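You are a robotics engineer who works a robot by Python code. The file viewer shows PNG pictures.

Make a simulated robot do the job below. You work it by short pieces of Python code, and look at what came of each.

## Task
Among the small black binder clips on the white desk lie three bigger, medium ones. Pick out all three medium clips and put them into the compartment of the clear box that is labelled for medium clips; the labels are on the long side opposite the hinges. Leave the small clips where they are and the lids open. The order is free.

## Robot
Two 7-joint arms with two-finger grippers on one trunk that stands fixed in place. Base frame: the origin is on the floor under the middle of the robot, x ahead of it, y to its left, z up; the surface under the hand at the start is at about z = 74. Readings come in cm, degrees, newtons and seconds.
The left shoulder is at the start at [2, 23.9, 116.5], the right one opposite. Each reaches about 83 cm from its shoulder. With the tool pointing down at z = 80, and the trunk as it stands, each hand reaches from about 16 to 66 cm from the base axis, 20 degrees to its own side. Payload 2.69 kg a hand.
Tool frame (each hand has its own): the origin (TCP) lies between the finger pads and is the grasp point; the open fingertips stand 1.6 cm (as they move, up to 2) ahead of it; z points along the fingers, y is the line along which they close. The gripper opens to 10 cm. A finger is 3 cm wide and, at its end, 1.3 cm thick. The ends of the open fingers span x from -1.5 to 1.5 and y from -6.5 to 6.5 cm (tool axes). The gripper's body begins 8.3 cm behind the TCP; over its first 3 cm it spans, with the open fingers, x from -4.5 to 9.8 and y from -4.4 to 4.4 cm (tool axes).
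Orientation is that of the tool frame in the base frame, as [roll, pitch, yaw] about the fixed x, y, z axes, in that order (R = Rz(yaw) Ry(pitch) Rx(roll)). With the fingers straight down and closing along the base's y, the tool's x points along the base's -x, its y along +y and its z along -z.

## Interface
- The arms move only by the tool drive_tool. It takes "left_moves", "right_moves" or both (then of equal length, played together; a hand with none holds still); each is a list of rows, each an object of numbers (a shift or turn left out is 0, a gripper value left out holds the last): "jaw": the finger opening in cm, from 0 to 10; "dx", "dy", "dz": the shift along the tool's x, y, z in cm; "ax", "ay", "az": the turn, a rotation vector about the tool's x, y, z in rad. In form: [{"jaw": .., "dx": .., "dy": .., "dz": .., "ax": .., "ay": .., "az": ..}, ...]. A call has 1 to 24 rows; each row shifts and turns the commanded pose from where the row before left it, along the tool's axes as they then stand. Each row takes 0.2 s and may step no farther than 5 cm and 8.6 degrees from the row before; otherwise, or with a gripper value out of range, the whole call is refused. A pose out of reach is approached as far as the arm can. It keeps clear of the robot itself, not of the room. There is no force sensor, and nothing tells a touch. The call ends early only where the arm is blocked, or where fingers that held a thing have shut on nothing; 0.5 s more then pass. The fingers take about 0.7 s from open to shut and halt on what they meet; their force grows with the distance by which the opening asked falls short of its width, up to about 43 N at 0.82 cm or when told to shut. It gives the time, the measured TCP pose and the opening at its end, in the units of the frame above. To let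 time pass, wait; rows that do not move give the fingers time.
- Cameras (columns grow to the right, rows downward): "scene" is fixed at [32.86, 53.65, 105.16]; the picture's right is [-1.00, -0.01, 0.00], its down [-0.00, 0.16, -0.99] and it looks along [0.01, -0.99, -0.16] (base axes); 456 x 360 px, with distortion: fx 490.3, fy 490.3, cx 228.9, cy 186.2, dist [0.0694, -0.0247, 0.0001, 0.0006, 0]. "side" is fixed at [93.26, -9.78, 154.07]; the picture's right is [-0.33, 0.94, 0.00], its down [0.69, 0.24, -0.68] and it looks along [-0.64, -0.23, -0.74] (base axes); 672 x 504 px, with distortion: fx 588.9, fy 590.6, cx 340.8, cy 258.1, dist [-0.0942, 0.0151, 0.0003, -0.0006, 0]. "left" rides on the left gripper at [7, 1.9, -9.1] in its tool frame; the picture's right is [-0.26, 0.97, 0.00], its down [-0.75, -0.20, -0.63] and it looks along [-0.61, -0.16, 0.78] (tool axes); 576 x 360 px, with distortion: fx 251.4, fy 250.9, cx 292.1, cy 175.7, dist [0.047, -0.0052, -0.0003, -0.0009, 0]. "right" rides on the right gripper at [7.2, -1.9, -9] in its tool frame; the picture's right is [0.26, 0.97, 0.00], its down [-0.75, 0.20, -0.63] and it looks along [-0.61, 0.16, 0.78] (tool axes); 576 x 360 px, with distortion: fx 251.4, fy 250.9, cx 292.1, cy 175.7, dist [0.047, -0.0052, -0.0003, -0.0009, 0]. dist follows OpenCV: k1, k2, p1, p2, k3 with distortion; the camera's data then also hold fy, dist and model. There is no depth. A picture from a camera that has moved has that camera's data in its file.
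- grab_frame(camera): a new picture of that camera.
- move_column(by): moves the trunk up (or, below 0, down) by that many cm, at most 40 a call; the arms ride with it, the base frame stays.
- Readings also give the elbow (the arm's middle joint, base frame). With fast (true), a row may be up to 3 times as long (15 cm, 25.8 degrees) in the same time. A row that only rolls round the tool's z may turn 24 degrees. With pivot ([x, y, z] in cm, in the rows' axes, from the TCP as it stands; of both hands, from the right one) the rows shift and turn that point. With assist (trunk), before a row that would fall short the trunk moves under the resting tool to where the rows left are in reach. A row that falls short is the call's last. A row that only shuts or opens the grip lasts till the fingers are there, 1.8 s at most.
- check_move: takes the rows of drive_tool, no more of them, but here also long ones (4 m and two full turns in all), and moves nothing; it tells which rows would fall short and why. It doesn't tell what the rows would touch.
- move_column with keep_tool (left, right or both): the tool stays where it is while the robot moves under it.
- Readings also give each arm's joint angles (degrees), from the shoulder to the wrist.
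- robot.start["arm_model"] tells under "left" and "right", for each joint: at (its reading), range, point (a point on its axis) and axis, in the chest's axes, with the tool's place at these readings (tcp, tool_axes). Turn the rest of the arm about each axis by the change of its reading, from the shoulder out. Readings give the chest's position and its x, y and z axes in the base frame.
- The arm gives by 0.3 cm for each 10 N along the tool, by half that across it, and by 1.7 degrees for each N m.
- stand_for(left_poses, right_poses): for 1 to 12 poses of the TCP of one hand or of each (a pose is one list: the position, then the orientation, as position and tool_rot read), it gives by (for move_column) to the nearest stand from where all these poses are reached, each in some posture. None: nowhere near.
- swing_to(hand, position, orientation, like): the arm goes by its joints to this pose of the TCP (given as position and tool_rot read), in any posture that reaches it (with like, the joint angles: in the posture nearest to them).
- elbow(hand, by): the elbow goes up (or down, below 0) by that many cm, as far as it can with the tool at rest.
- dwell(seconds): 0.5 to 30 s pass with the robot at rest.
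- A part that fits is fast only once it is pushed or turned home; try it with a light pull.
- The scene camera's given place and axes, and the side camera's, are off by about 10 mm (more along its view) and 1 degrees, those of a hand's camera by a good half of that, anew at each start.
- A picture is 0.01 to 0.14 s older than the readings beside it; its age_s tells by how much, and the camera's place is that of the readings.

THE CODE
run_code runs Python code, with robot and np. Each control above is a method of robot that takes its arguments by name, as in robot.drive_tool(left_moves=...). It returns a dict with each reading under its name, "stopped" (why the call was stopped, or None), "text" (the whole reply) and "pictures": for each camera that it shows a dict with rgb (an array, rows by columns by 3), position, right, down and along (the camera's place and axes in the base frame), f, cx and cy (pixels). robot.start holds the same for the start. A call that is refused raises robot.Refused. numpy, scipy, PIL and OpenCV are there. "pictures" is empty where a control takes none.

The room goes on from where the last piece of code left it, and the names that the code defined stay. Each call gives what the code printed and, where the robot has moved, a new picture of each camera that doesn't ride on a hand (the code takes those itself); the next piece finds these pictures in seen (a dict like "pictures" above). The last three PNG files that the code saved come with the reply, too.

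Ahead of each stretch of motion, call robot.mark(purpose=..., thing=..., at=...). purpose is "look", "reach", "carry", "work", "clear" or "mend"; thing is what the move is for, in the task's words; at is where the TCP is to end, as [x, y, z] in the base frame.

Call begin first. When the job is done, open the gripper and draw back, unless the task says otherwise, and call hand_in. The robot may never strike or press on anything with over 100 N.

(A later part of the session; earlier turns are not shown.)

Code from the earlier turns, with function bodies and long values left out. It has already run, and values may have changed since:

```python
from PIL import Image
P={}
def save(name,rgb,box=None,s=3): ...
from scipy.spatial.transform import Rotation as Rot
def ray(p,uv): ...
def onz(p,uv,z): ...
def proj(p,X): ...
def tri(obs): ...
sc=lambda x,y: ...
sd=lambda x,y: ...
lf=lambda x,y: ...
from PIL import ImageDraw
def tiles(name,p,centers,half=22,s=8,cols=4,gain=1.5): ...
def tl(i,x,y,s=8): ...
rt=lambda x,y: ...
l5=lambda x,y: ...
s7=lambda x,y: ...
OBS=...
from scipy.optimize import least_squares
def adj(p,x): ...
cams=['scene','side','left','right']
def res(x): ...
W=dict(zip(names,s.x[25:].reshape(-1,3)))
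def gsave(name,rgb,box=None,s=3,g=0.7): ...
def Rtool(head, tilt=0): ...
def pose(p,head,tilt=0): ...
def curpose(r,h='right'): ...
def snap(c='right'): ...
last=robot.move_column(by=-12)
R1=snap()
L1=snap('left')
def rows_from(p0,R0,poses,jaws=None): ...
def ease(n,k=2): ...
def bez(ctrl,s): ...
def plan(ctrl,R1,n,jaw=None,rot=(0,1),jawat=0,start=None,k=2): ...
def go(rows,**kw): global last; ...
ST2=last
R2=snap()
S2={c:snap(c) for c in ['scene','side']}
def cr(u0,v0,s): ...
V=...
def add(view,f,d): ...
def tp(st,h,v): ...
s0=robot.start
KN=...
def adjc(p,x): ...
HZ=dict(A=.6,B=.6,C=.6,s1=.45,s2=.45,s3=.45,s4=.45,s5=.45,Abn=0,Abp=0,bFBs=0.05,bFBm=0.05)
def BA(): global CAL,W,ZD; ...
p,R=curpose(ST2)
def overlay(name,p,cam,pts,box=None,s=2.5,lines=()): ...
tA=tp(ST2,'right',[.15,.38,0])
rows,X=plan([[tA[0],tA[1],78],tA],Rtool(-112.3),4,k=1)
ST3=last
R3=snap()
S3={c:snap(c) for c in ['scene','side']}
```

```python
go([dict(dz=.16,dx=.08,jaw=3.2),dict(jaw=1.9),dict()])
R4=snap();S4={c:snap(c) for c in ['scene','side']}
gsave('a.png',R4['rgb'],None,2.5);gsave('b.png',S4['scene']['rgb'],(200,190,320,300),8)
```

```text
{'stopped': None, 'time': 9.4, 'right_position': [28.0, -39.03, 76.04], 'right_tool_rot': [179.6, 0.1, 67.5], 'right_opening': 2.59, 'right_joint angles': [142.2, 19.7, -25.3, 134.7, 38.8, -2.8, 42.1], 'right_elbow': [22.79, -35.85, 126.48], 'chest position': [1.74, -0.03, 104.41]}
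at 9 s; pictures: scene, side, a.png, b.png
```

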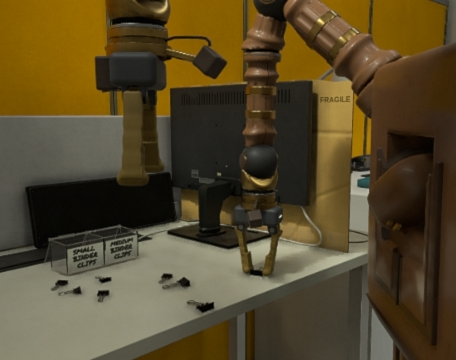

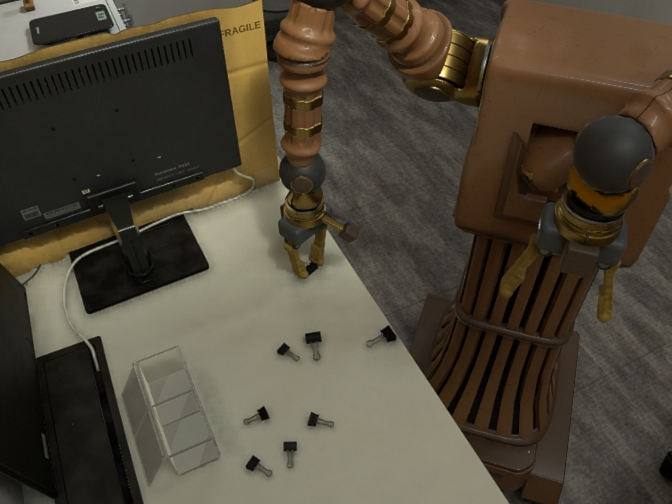

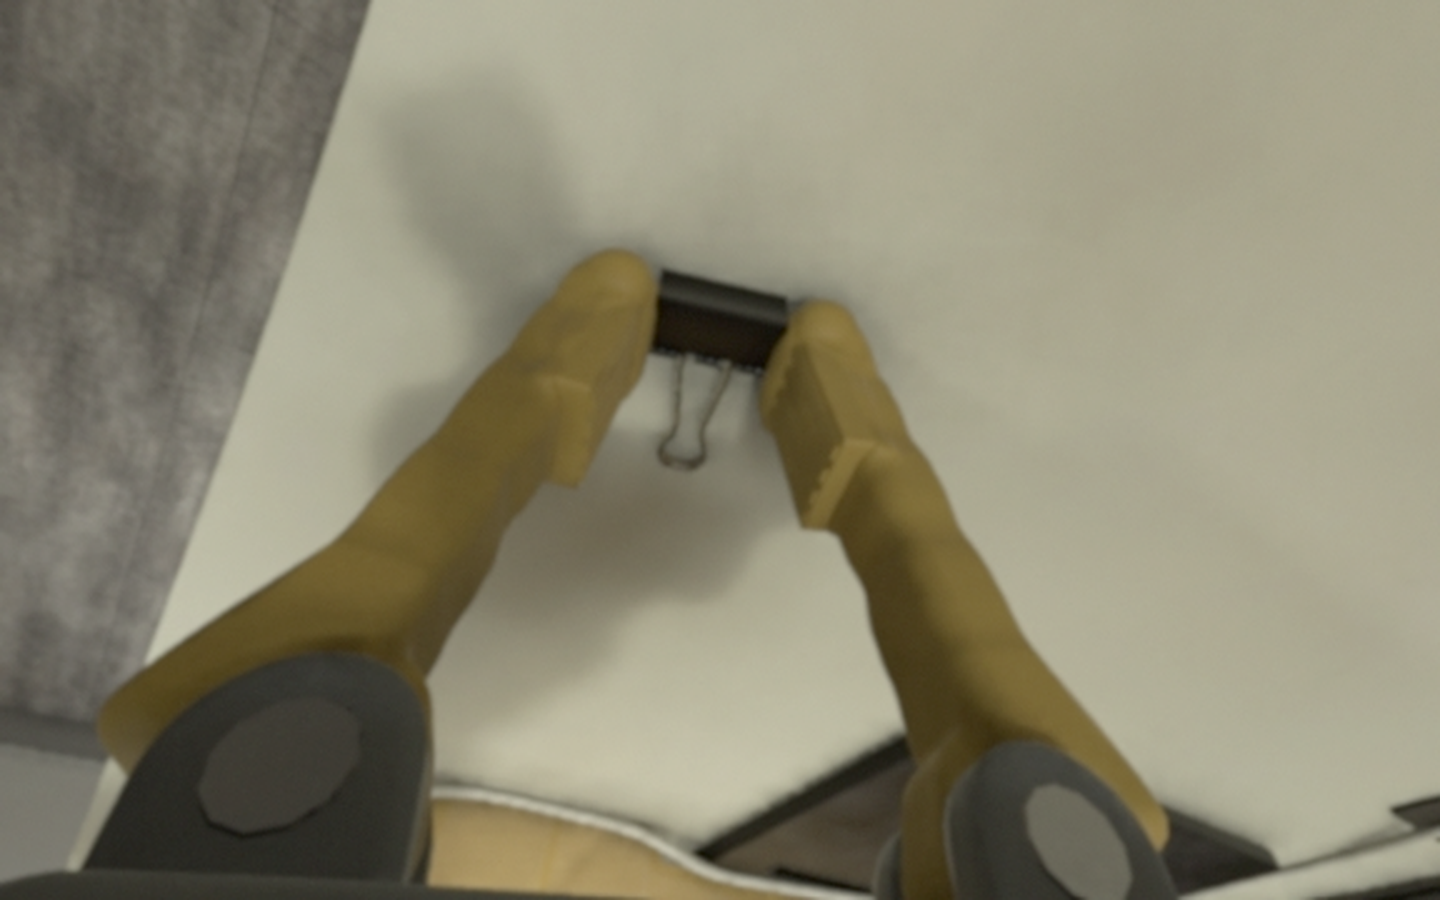

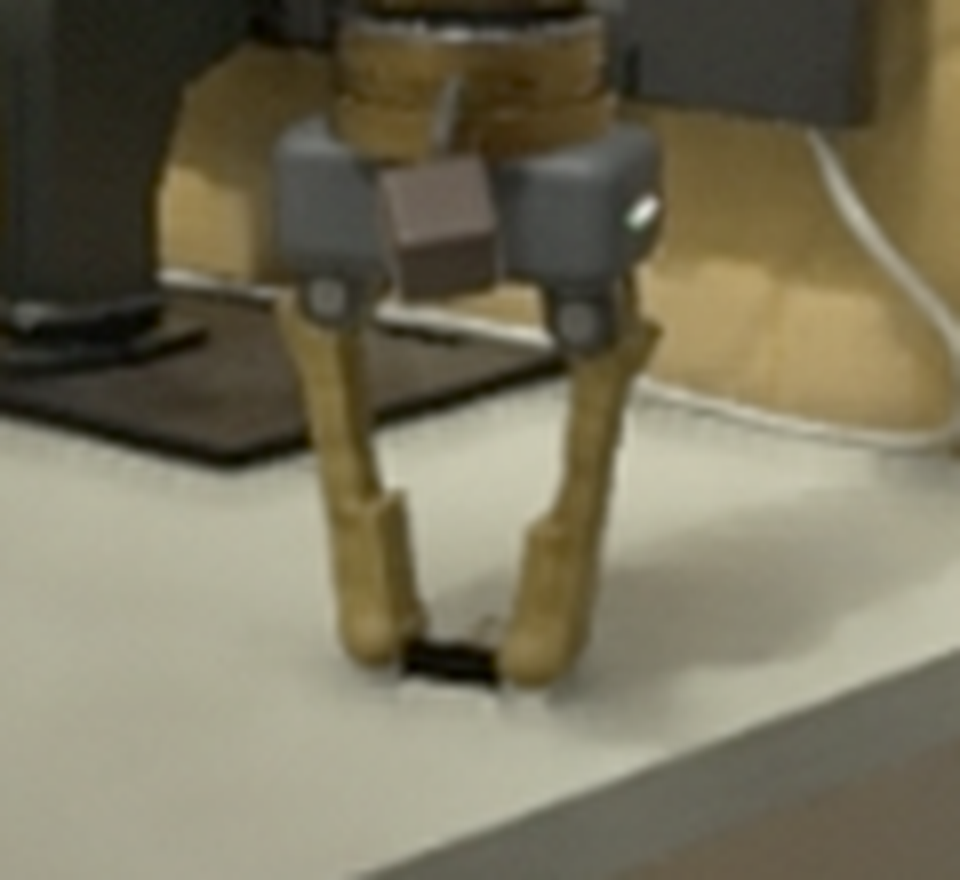

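```python
drop=np.array([57.83,-48.04,78.2])
robot.mark(purpose='carry',thing='medium binder clip',at=drop.tolist())
p0,_=curpose(last)
rows,X=plan([p0+[0,0,9],[52,-46.3,87.5],[drop[0],drop[1],84.2]],Rtool(-44,13),15,rot=(.06,1))
print(X)
ck=robot.check_move(right_moves=rows+rows_from(X[-1],Rtool(-44,13),[(drop,Rtool(-44,13))]))['text'];print(ck)
if ck.startswith('every row'):
    go(rows)
    ST5=last;R5=snap();L5=snap('left');S5={c:snap(c) for c in ['scene','side']}
    gsave('a.png',R5['rgb'],None,2.5);gsave('b.png',S5['scene']['rgb'],(40,170,170,290),8);gsave('c.png',S5['side']['rgb'],(100,300,240,490),6)
```

```text
max step 2.85 cm 5.69 deg
[[ 28.04 -39.04  76.99]
 [ 28.34 -39.13  78.86]
 [ 29.5  -39.48  81.43]
 [ 31.42 -40.06  83.43]
 [ 33.8  -40.79  84.8 ]
 [ 36.4  -41.57  85.66]
 [ 39.08 -42.39  86.16]
 [ 41.8  -43.21  86.43]
 [ 44.52 -44.03  86.58]
 [ 47.25 -44.86  86.59]
 [ 49.98 -45.68  86.42]
 [ 52.68 -46.49  86.02]
 [ 55.32 -47.29  85.32]
 [ 57.02 -47.8   84.62]
 [ 57.83 -48.04  84.2 ]]
every row is in reach
{'stopped': None, 'time': 13.5, 'right_position': [57.75, -47.9, 84.01], 'right_tool_rot': [-179.8, 12.7, 136.1], 'right_opening': 2.59, 'right_joint angles': [122.7, 12.4, -22.4, 67.3, 11.1, -43.2, 15.6], 'right_elbow': [29.85, -32.13, 118.89], 'chest position': [1.77, -0.03, 104.41]}
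at 14 s; pictures: scene, side, a.png, b.png, c.png
```

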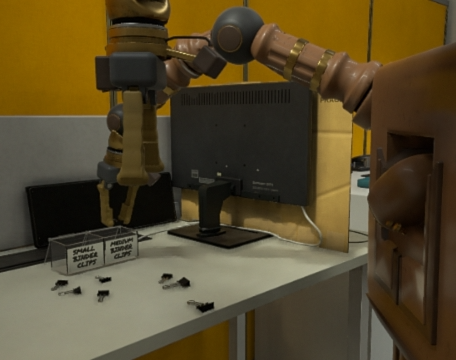

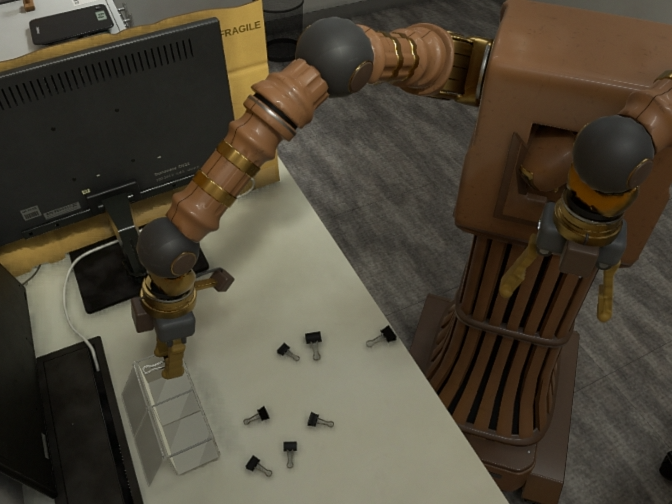

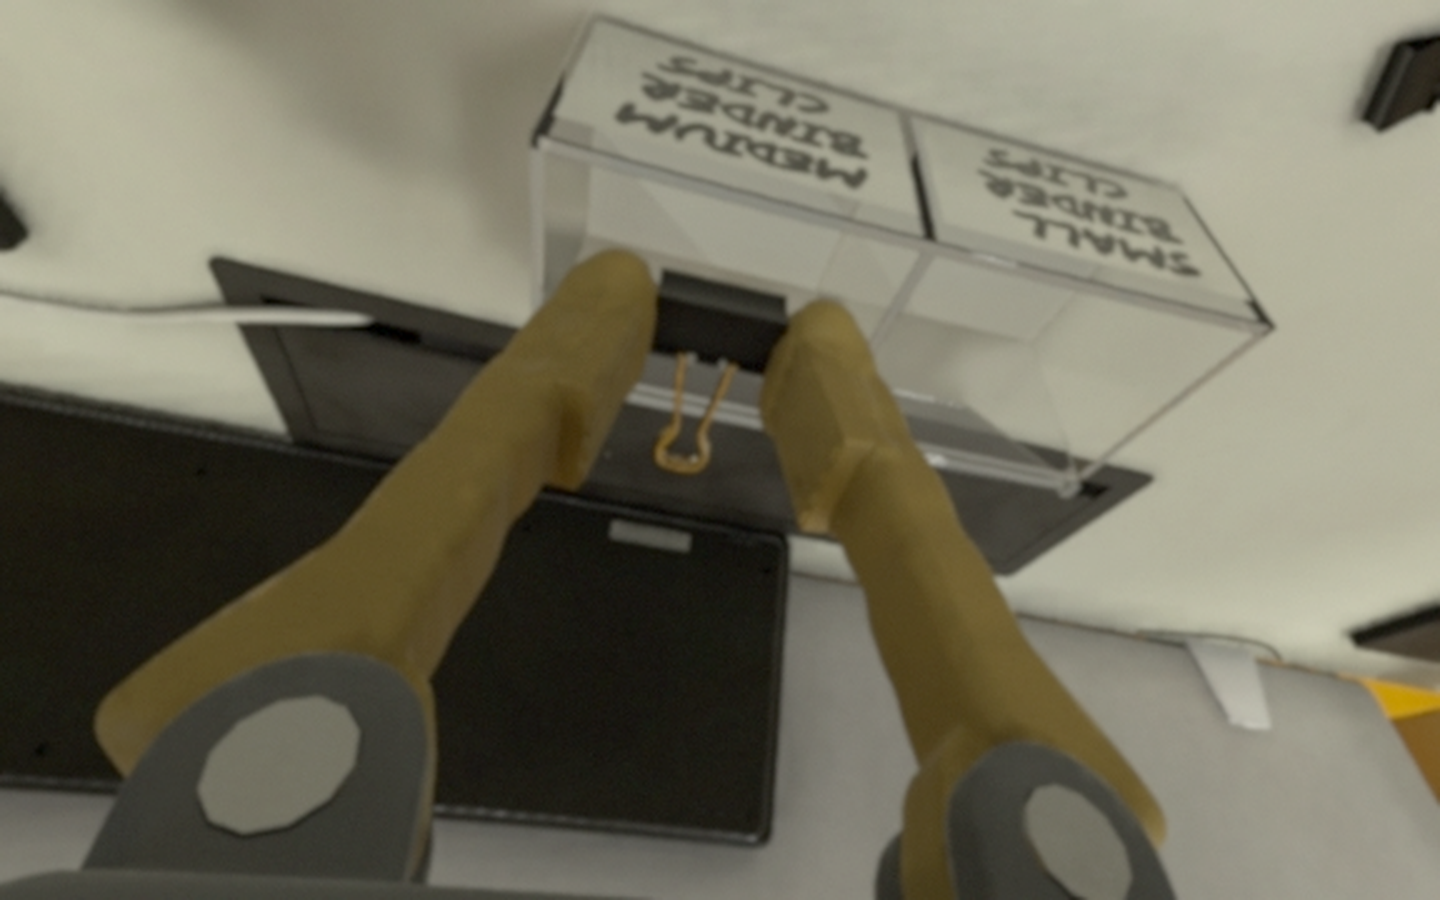

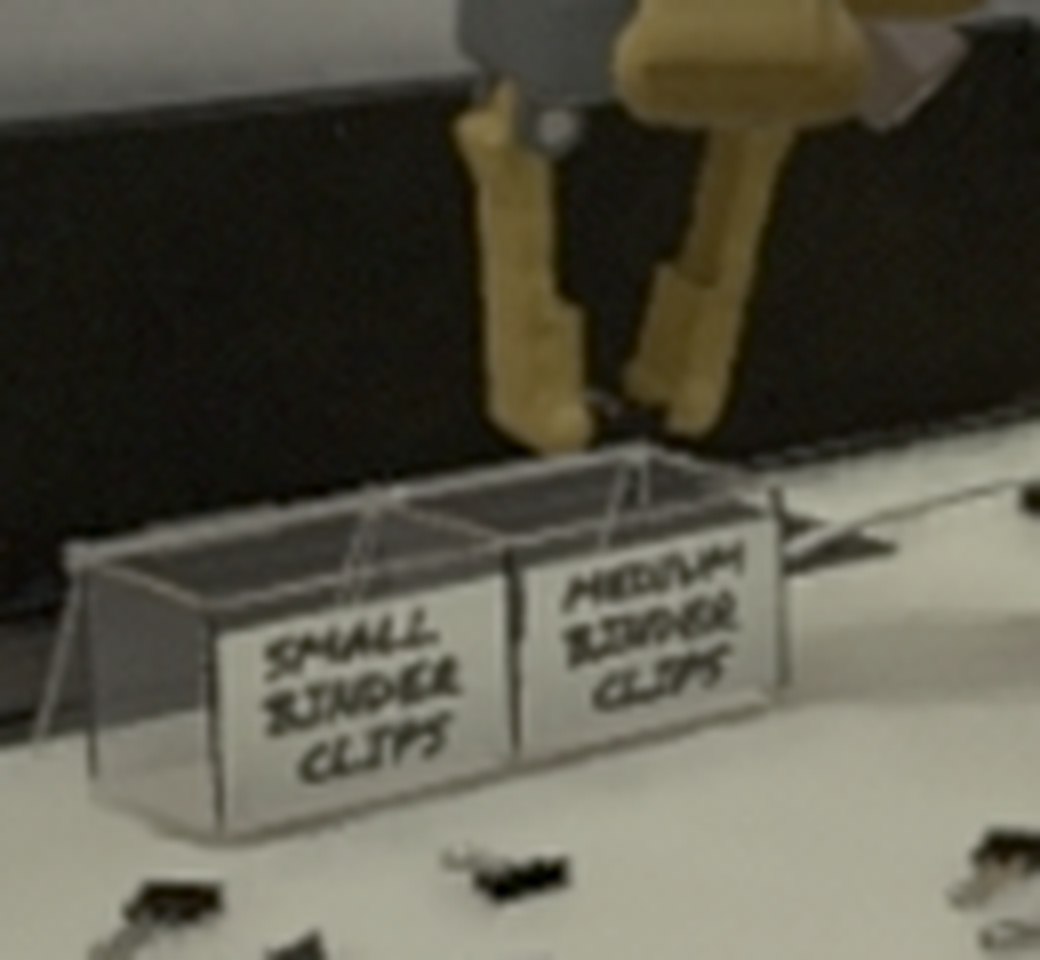

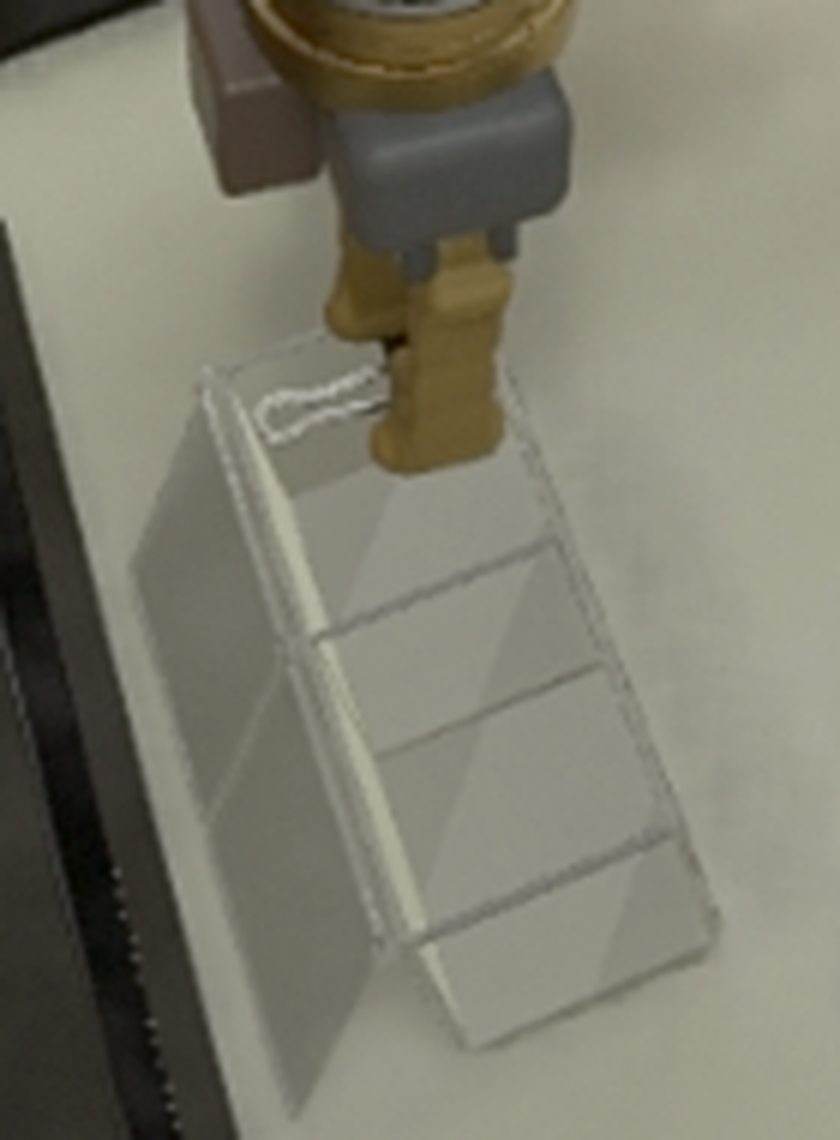

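```python
V['R5']=('right',R5);V['R3']=('right',R3)
add('R5',lf,dict(bFTm=(540,142),bFTc=(930,245),bFTs=(1270,327),bFBm=(594,15),bFBs=(1180,186),bBTs=(1072,484),pad=(210,258)))
add('R3',lf,dict(Abn=(666,259),Atn=(661,283),Abp=(787,288),Atp=(789,314),Amn=(650,340),Amp=(766,364),Ah=(682,444),pad=(1388,812)))
add('scene',cr(40,170,8),dict(bFTm=(776,486),bFTc=(510,540),bFTs=(212,610)))
KN=KN[:7]+[('scene',tp(ST2,'right',[.8,2.95,1.25]),cr(200,190,8)(348,498)),('scene',tp(ST2,'right',[.8,-2.95,1.25]),cr(200,190,8)(583,523)),
('side',tp(ST2,'right',[.8,2.95,1.25]),cr(250,170,8)(410,748)),('side',tp(ST2,'right',[.8,-2.95,1.25]),cr(250,170,8)(584,592)),
('side',tp(ST5,'right',[0,2.05,1.2]),cr(100,300,6)(438,435)),('scene',tp(ST5,'right',[.8,2.05,1.2]),cr(40,170,8)(560,425)),('scene',tp(ST5,'right',[.8,-2.05,1.2]),cr(40,170,8)(693,407))]
BA()
p,R=curpose(ST5);u=np.array([np.cos(np.radians(-44)),np.sin(np.radians(-44)),0]);v=np.array([-u[1],u[0],0])
UV=np.array([u,v,[0,0,1]])
for k in W:
    if k[0]=='b': print(k,UV@(W[k]-p))
q5=adjc(R5,CAL['right']);qs=adjc(P['side'],CAL['side'])
ht,e=tri([(q5,lf(681,472)),(qs,cr(100,300,6)(260,424))]);print('handle tip',UV@(ht-p),R.inv().apply(ht-p),e)
for xy in [(310,640),(555,543),(410,942),(672,833)]: print(UV@(onz(qs,cr(100,300,6)(*xy),80.2)-p))
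for xy in [(700,392),(700,187)]: print(UV@(onz(q5,lf(*xy),80.2)-p))
```

```text
scene rms 0.28 []
side rms 0.30 []
left rms 0.47 []
right rms 0.39 []
R1 rms 0.53 []
L1 rms 0.58 [('bFTc', array([ 0.4, -1.6])), ('bFBm', array([-0.2, -1.8]))]
R2 rms 0.78 [('pad', array([ 1.9, -1. ]))]
R5 rms 0.56 []
R3 rms 0.50 []
side [-0.38 -0.3 ] side [-0.1  -0.28] side [-0.34 -0.15] side [0.21 1.07] scene [-0.45  0.09] scene [-0.59  0.03] scene [0.12 0.22] scene [ 0.75 -0.02] scene [ 0.32 -0.18] side [-0.33 -0.53] side [ 0.23 -0.24] side [-0.24  0.21] scene [-0.3   0.48] scene [-0.29 -0.34] 
cost 73.26015906285744 desk 73.97179354121008 [0.08 0.09 0.11 0.1 ]
scene [-0.1  -0.03 -1.32] [ 0.65  0.08 -0.03]
side [0.58 0.43 1.06] [ 0.32 -0.29  0.39]
left [-0.66 -0.29  0.34] [-0.21  0.13 -0.65]
right [ 0.23  0.99 -0.05] [-0.65  0.2   0.17]
A [ 28.15 -38.62  74.54]
B [ 41.96 -32.67  74.54]
C [ 37.29 -21.26  74.49]
s1 [ 45.58 -36.43  74.4 ]
s2 [ 57.04 -34.75  74.37]
s3 [ 55.48 -27.5   74.42]
s4 [ 60.46 -29.03  74.39]
s5 [ 64.57 -33.    74.4 ]
Bh [ 45.08 -30.87  74.29]
Ch [ 39.9  -23.72  74.28]
s1h [ 46.36 -33.85  74.26]
s2h [ 58.98 -36.6   74.2 ]
s3h [ 55.25 -24.8   74.22]
bFTm [ 53.86 -49.71  80.26]
bFTc [ 59.55 -43.85  80.12]
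bFTs [ 65.2  -37.76  80.15]
bBTm [ 58.62 -54.01  80.42]
bBTc [ 64.16 -48.08  80.3 ]
bBTs [ 69.88 -42.32  80.28]
bFBs [ 65.22 -37.67  74.3 ]
bFBm [ 53.82 -49.82  74.09]
pad [ 53.37 -66.3   74.32]
Abp [ 29.56 -38.51  74.03]
Amp [ 28.96 -39.91  74.57]
Abn [ 27.22 -37.56  74.07]
Atn [ 27.19 -37.58  75.14]
Atp [ 29.49 -38.53  75.09]
Amn [ 26.62 -39.03  74.51]
Ah [ 26.75 -42.08  74.29]
bFTm [-1.54 -4.01 -3.75]
bFTc [-1.52  4.16 -3.89]
bFTs [-1.69 12.47 -3.86]
bBTm [ 4.87 -3.79 -3.59]
bBTc [ 4.73  4.33 -3.71]
bBTs [ 4.85 12.44 -3.73]
bFBs [-1.73 12.55 -9.71]
bFBm [-1.5  -4.11 -9.92]
handle tip [ 3.93  0.16 -0.68] [-3.69  0.16  1.53] [array([ 1. , -0.7]), array([-0.4, -0.3])]
[ 4.55  4.23 -3.81]
[-1.38  4.29 -3.81]
[ 4.49 12.46 -3.81]
[-1.52 12.54 -3.81]
[ 4.5   0.42 -3.81]
[-1.47 -0.89 -3.81]
at 14 s; pictures: none, as the robot has not moved
```

```python
drop=p+.15*u+.13*v;drop[2]=77.6;print(drop)
robot.mark(purpose='carry',thing='medium binder clip',at=drop.tolist())
RD=Rtool(-43.8,9.5)
rows,X=plan([[drop[0],drop[1],82],drop],RD,6,k=1,rot=(0,.6))
ck=robot.check_move(right_moves=rows)['text'];print(ck)
if ck.startswith('every row'):
    go(rows)
    R6=snap();S6={c:snap(c) for c in ['scene','side']}
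    gsave('a.png',R6['rgb'],None,2.5);gsave('b.png',S6['scene']['rgb'],(40,170,170,290),8);gsave('c.png',S6['side']['rgb'],(100,300,240,490),6)
```

```text
[ 57.95 -47.91  77.6 ]
max step 1.28 cm 1.07 deg
every row is in reach
{'stopped': None, 'time': 15.3, 'right_position': [57.9, -48.04, 77.55], 'right_tool_rot': [-180.0, 9.5, 136.2], 'right_opening': 2.59, 'right_joint angles': [113.4, 15.2, -19.3, 60.6, 12.2, -43.3, 15.3], 'right_elbow': [31.18, -33.34, 114.13], 'chest position': [1.76, -0.03, 104.41]}
at 15 s; pictures: scene, side, a.png, b.png, c.png
```

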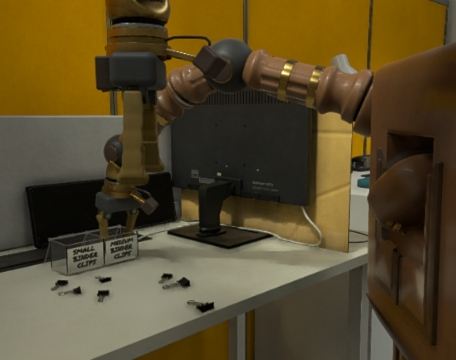

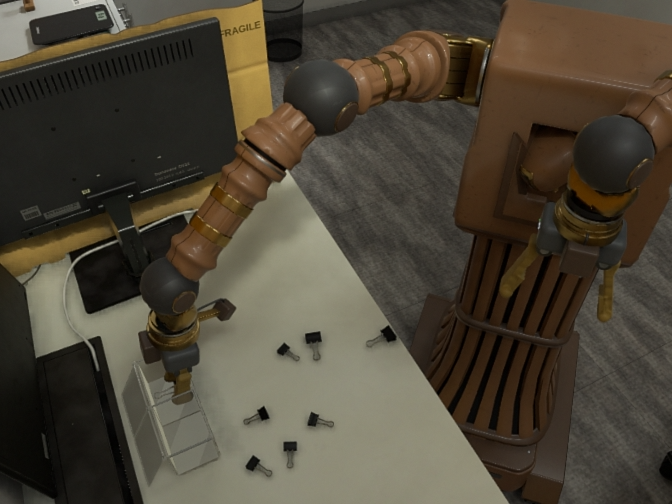

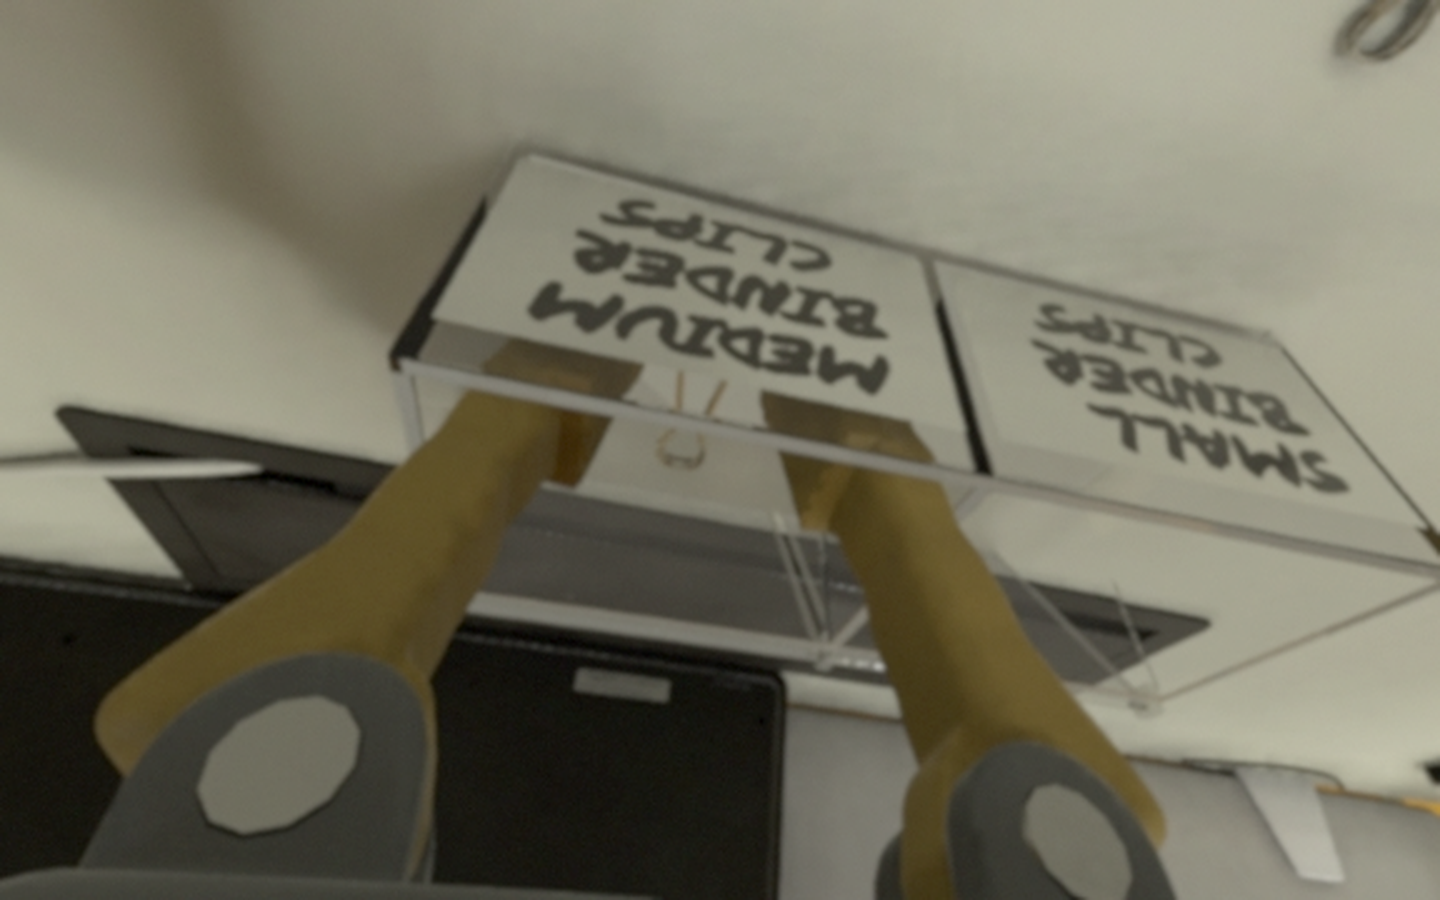

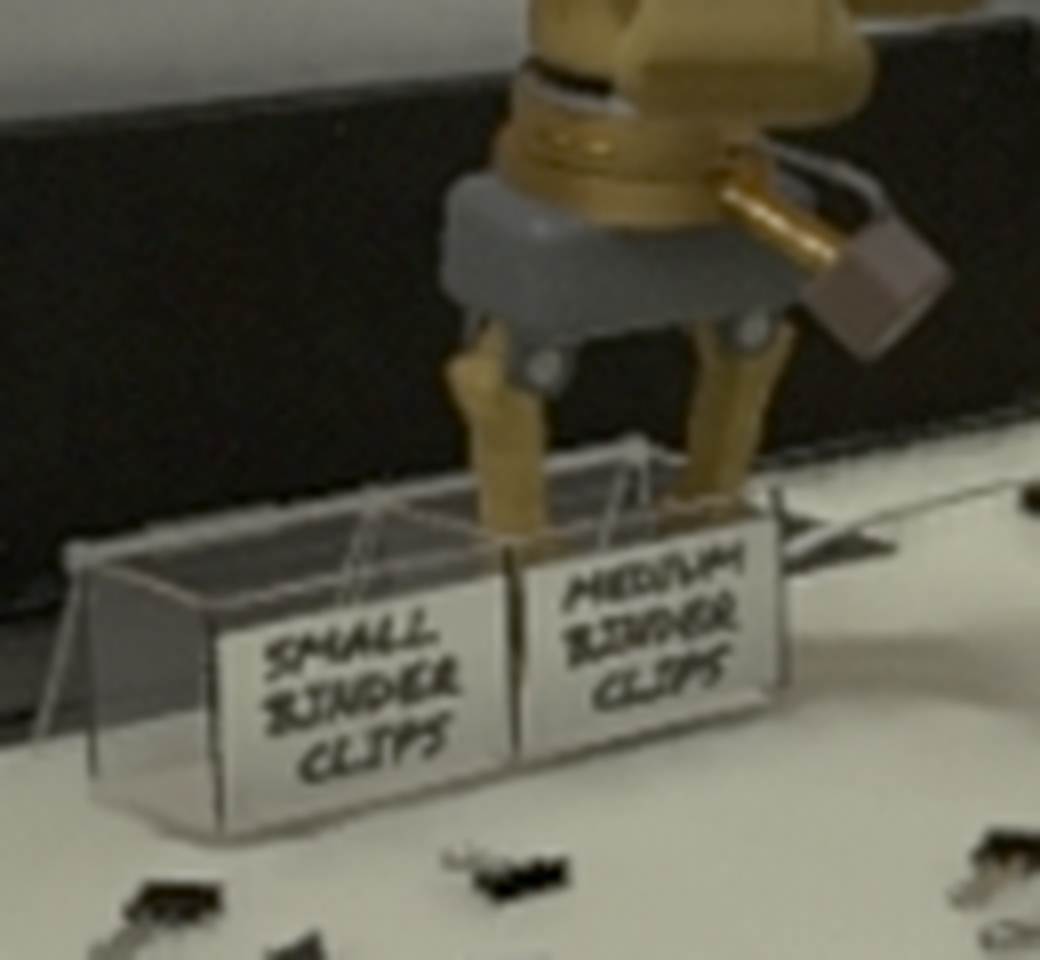

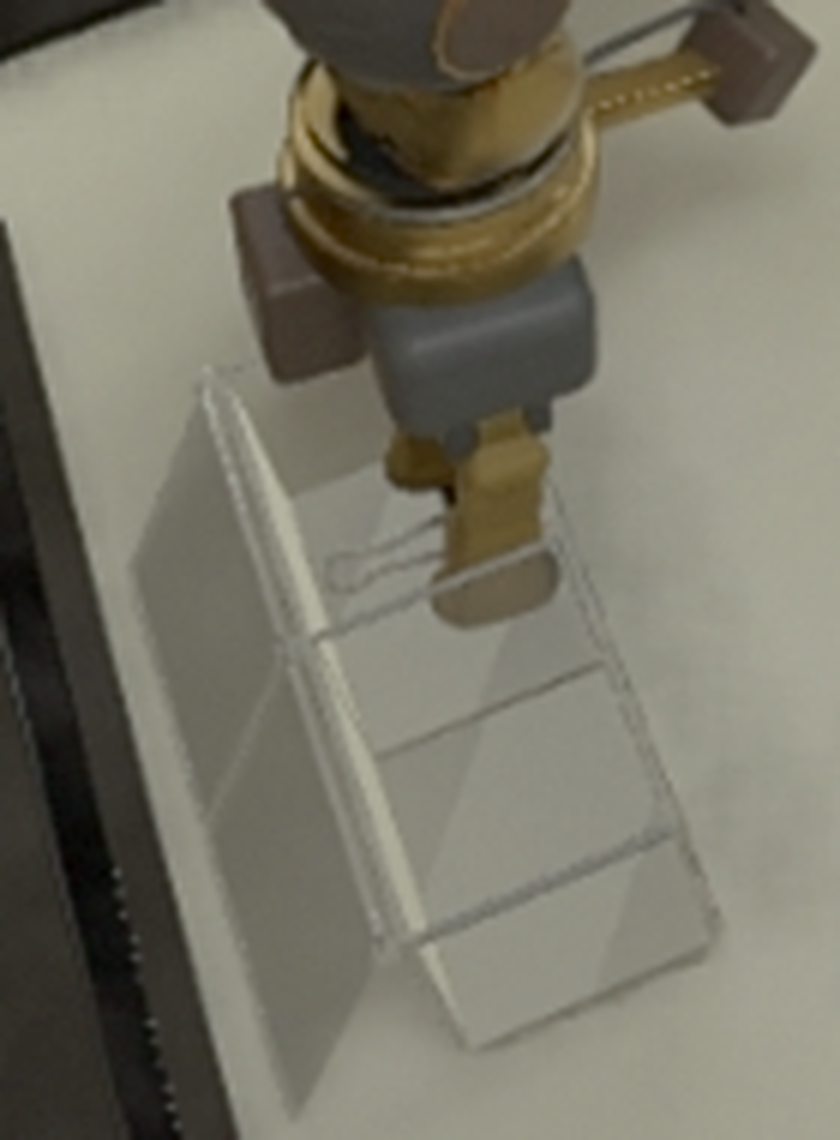

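```python
def release(ztop=84.0):
    p0,R0=curpose(last);t=np.array([p0[0],p0[1],ztop])
    robot.mark(purpose='clear',thing='medium binder clip',at=t.tolist())
    rows,X=plan([t],R0,4,k=1)
    go([dict(jaw=3.3),dict()]+rows)
release()
R7=snap();S7={c:snap(c) for c in ['scene','side']}
gsave('a.png',R7['rgb'],None,2);gsave('c.png',S7['side']['rgb'],(100,300,240,490),5)
hd=lambda a:np.array([np.cos(np.radians(a)),np.sin(np.radians(a)),0])
tB=W['B']+.3*hd(29.5);tB[2]=76.03
p0,_=curpose(last)
rows,X=plan([p0+[-2,2,2],[tB[0]+1,tB[1]-1,85],[tB[0],tB[1],79.3]],Rtool(29.5),12,jaw=3.9,jawat=3,rot=(0,.97))
print(X,robot.check_move(right_moves=rows)['text'])
```

```text
max step 2.15 cm 0.00 deg
{'stopped': None, 'time': 17.3, 'right_position': [57.99, -47.98, 83.99], 'right_tool_rot': [-180.0, 9.5, 136.2], 'right_opening': 3.32, 'right_joint angles': [120.8, 14.0, -21.4, 62.4, 10.8, -48.8, 15.7], 'right_elbow': [30.03, -32.45, 117.98], 'chest position': [1.77, -0.04, 104.41]}
max step 2.50 cm 7.61 deg
[[ 57.48 -47.47  84.41]
 [ 56.37 -46.37  84.98]
 [ 54.61 -44.65  85.41]
 [ 52.83 -42.9   85.58]
 [ 51.04 -41.16  85.58]
 [ 49.26 -39.41  85.46]
 [ 47.48 -37.68  85.15]
 [ 45.76 -36.    84.49]
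 [ 44.18 -34.45  83.34]
 [ 42.93 -33.22  81.58]
 [ 42.39 -32.69  80.1 ]
 [ 42.22 -32.52  79.3 ]] every row is in reach
at 17 s; pictures: scene, side, a.png, c.png
```

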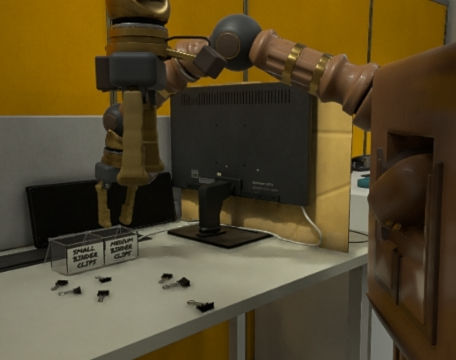

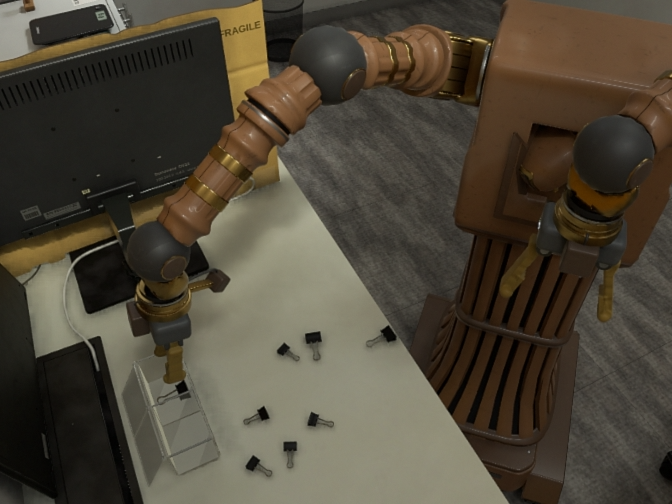

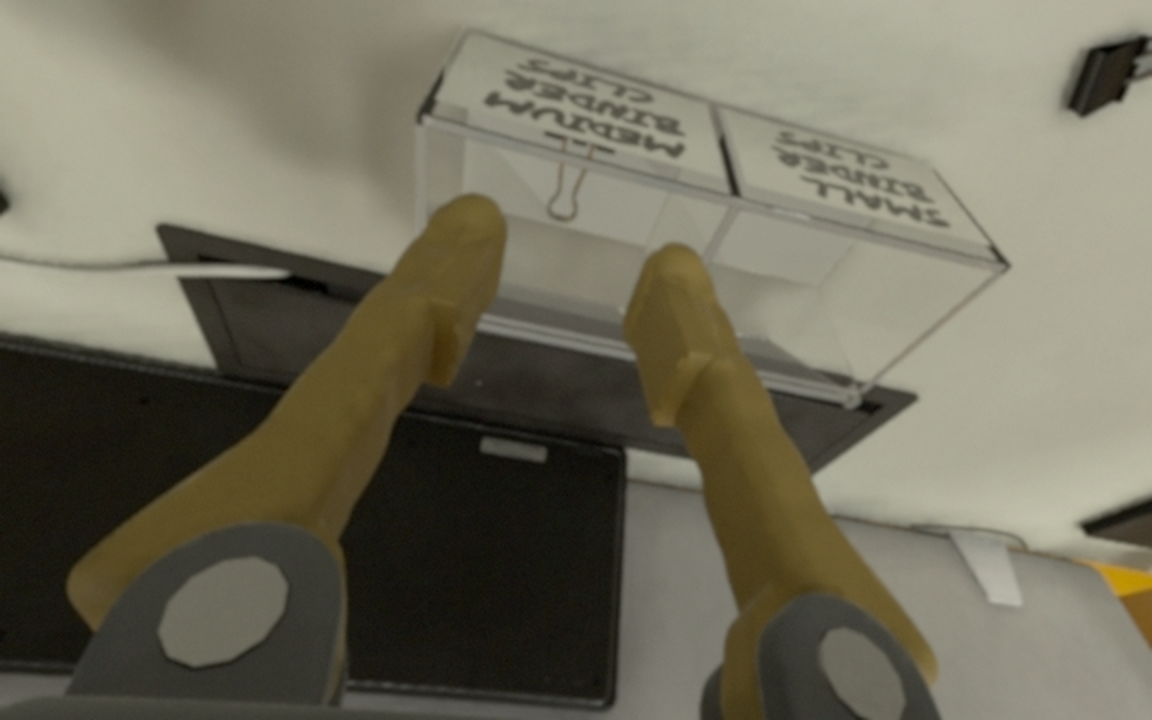

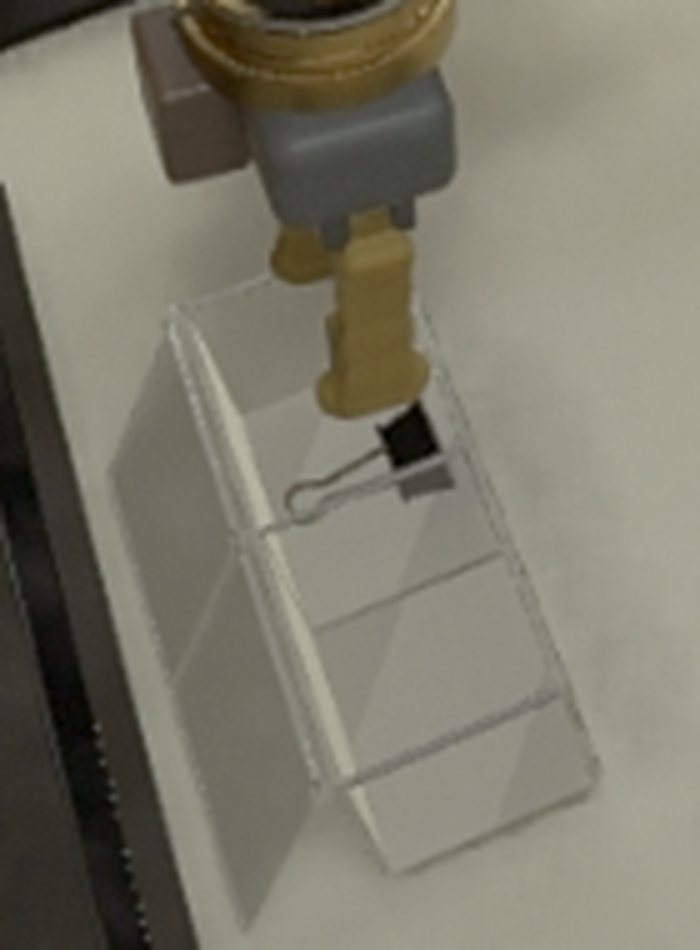

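```python
robot.mark(purpose='reach',thing='medium binder clip',at=tB.tolist())
go(rows)
ST8=last;R8=snap();S8={c:snap(c) for c in ['scene','side']}
gsave('a.png',R8['rgb'],(170,40,400,210),5)
```

```text
{'stopped': None, 'time': 20.1, 'right_position': [42.19, -32.46, 79.27], 'right_tool_rot': [179.9, 0.2, -150.5], 'right_opening': 3.92, 'right_joint angles': [138.6, 13.3, -5.9, 112.0, -13.1, -24.6, -31.0], 'right_elbow': [24.9, -31.73, 126.18], 'chest position': [1.76, -0.03, 104.41]}
at 20 s; pictures: scene, side, a.png
```

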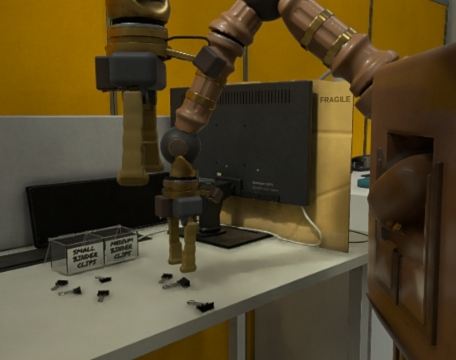

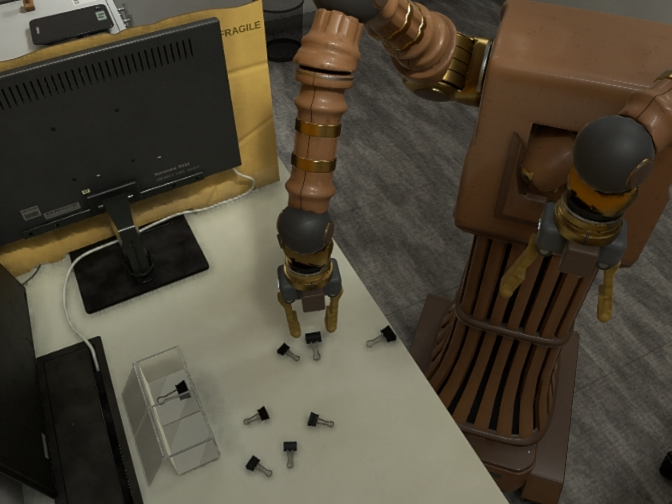

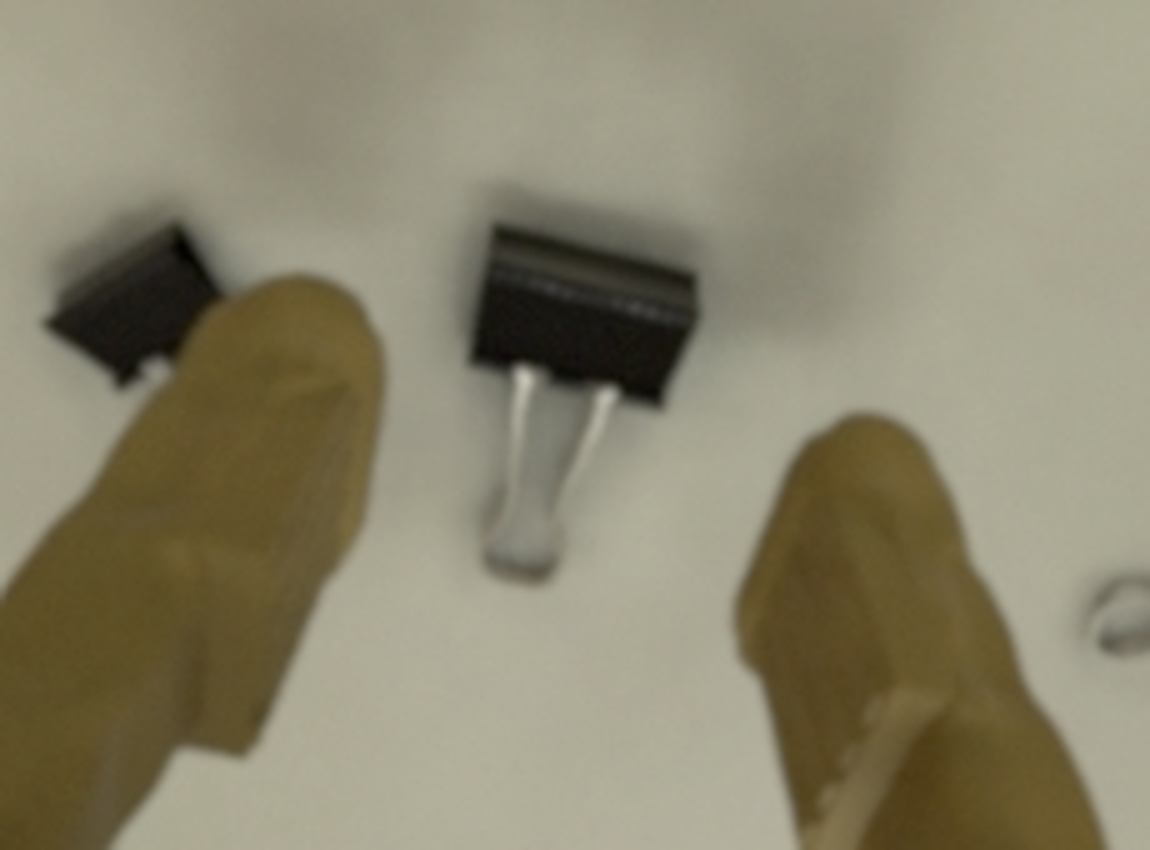

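```python
def intool(pic,st,f,pts):
    q=adjc(pic,CAL['right']);p,R=curpose(st)
    return np.array([R.inv().apply(onz(q,f(x,y),z)-p) for x,y,z in pts])
print('ref A at grasp\n',intool(R3,ST3,lf,[(666,259,74.05),(787,288,74.05),(661,283,75.12),(789,314,75.12),(650,340,74.54),(766,364,74.54),(682,444,74.29)]))
T=intool(R8,ST8,cr(170,40,5),[(494,224,74.05),(696,272,74.05),(488,262,75.12),(699,315,75.12),(470,362,74.54),(663,406,74.54),(523,552,74.29),(179,222,74.05),(225,295,74.4),(120,390,74.4)])
print(T)
```

```text
ref A at grasp
 [[ 1.06 -1.27  2.14]
 [ 1.08  1.23  2.13]
 [ 1.06 -1.28  1.07]
 [ 1.06  1.19  1.06]
 [-0.53 -1.26  1.64]
 [-0.47  1.23  1.64]
 [-3.31 -0.    1.88]]
[[ 0.91 -1.39  5.21]
 [ 0.97  1.09  5.22]
 [ 0.87 -1.38  4.14]
 [ 0.89  1.09  4.15]
 [-0.64 -1.34  4.73]
 [-0.6   1.12  4.73]
 [-3.39 -0.09  4.99]
 [-0.05 -4.95  5.21]
 [-0.63 -4.31  4.86]
 [-2.23 -5.49  4.87]]
at 20 s; pictures: none, as the robot has not moved
```

```python
tB=tp(ST8,'right',[0,-.1,0]);tB[2]=76.04
robot.mark(purpose='reach',thing='medium binder clip',at=tB.tolist())
rows,X=plan([tB],Rtool(30.2),4,k=1)
go(rows+[dict(jaw=3.2),dict(jaw=1.9),dict()])
R9=snap();S9={c:snap(c) for c in ['scene','side']}
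gsave('a.png',R9['rgb'],None,2.5);gsave('b.png',S9['scene']['rgb'],(130,210,250,320),7)
```

```text
max step 1.08 cm 0.24 deg
{'stopped': None, 'time': 22.3, 'right_position': [42.13, -32.64, 76.06], 'right_tool_rot': [-179.8, 0.0, -150.1], 'right_opening': 2.54, 'right_joint angles': [133.4, 13.2, -5.6, 110.8, -13.5, -20.9, -31.0], 'right_elbow': [26.79, -31.78, 124.03], 'chest position': [1.76, -0.03, 104.41]}
at 22 s; pictures: scene, side, a.png, b.png
```

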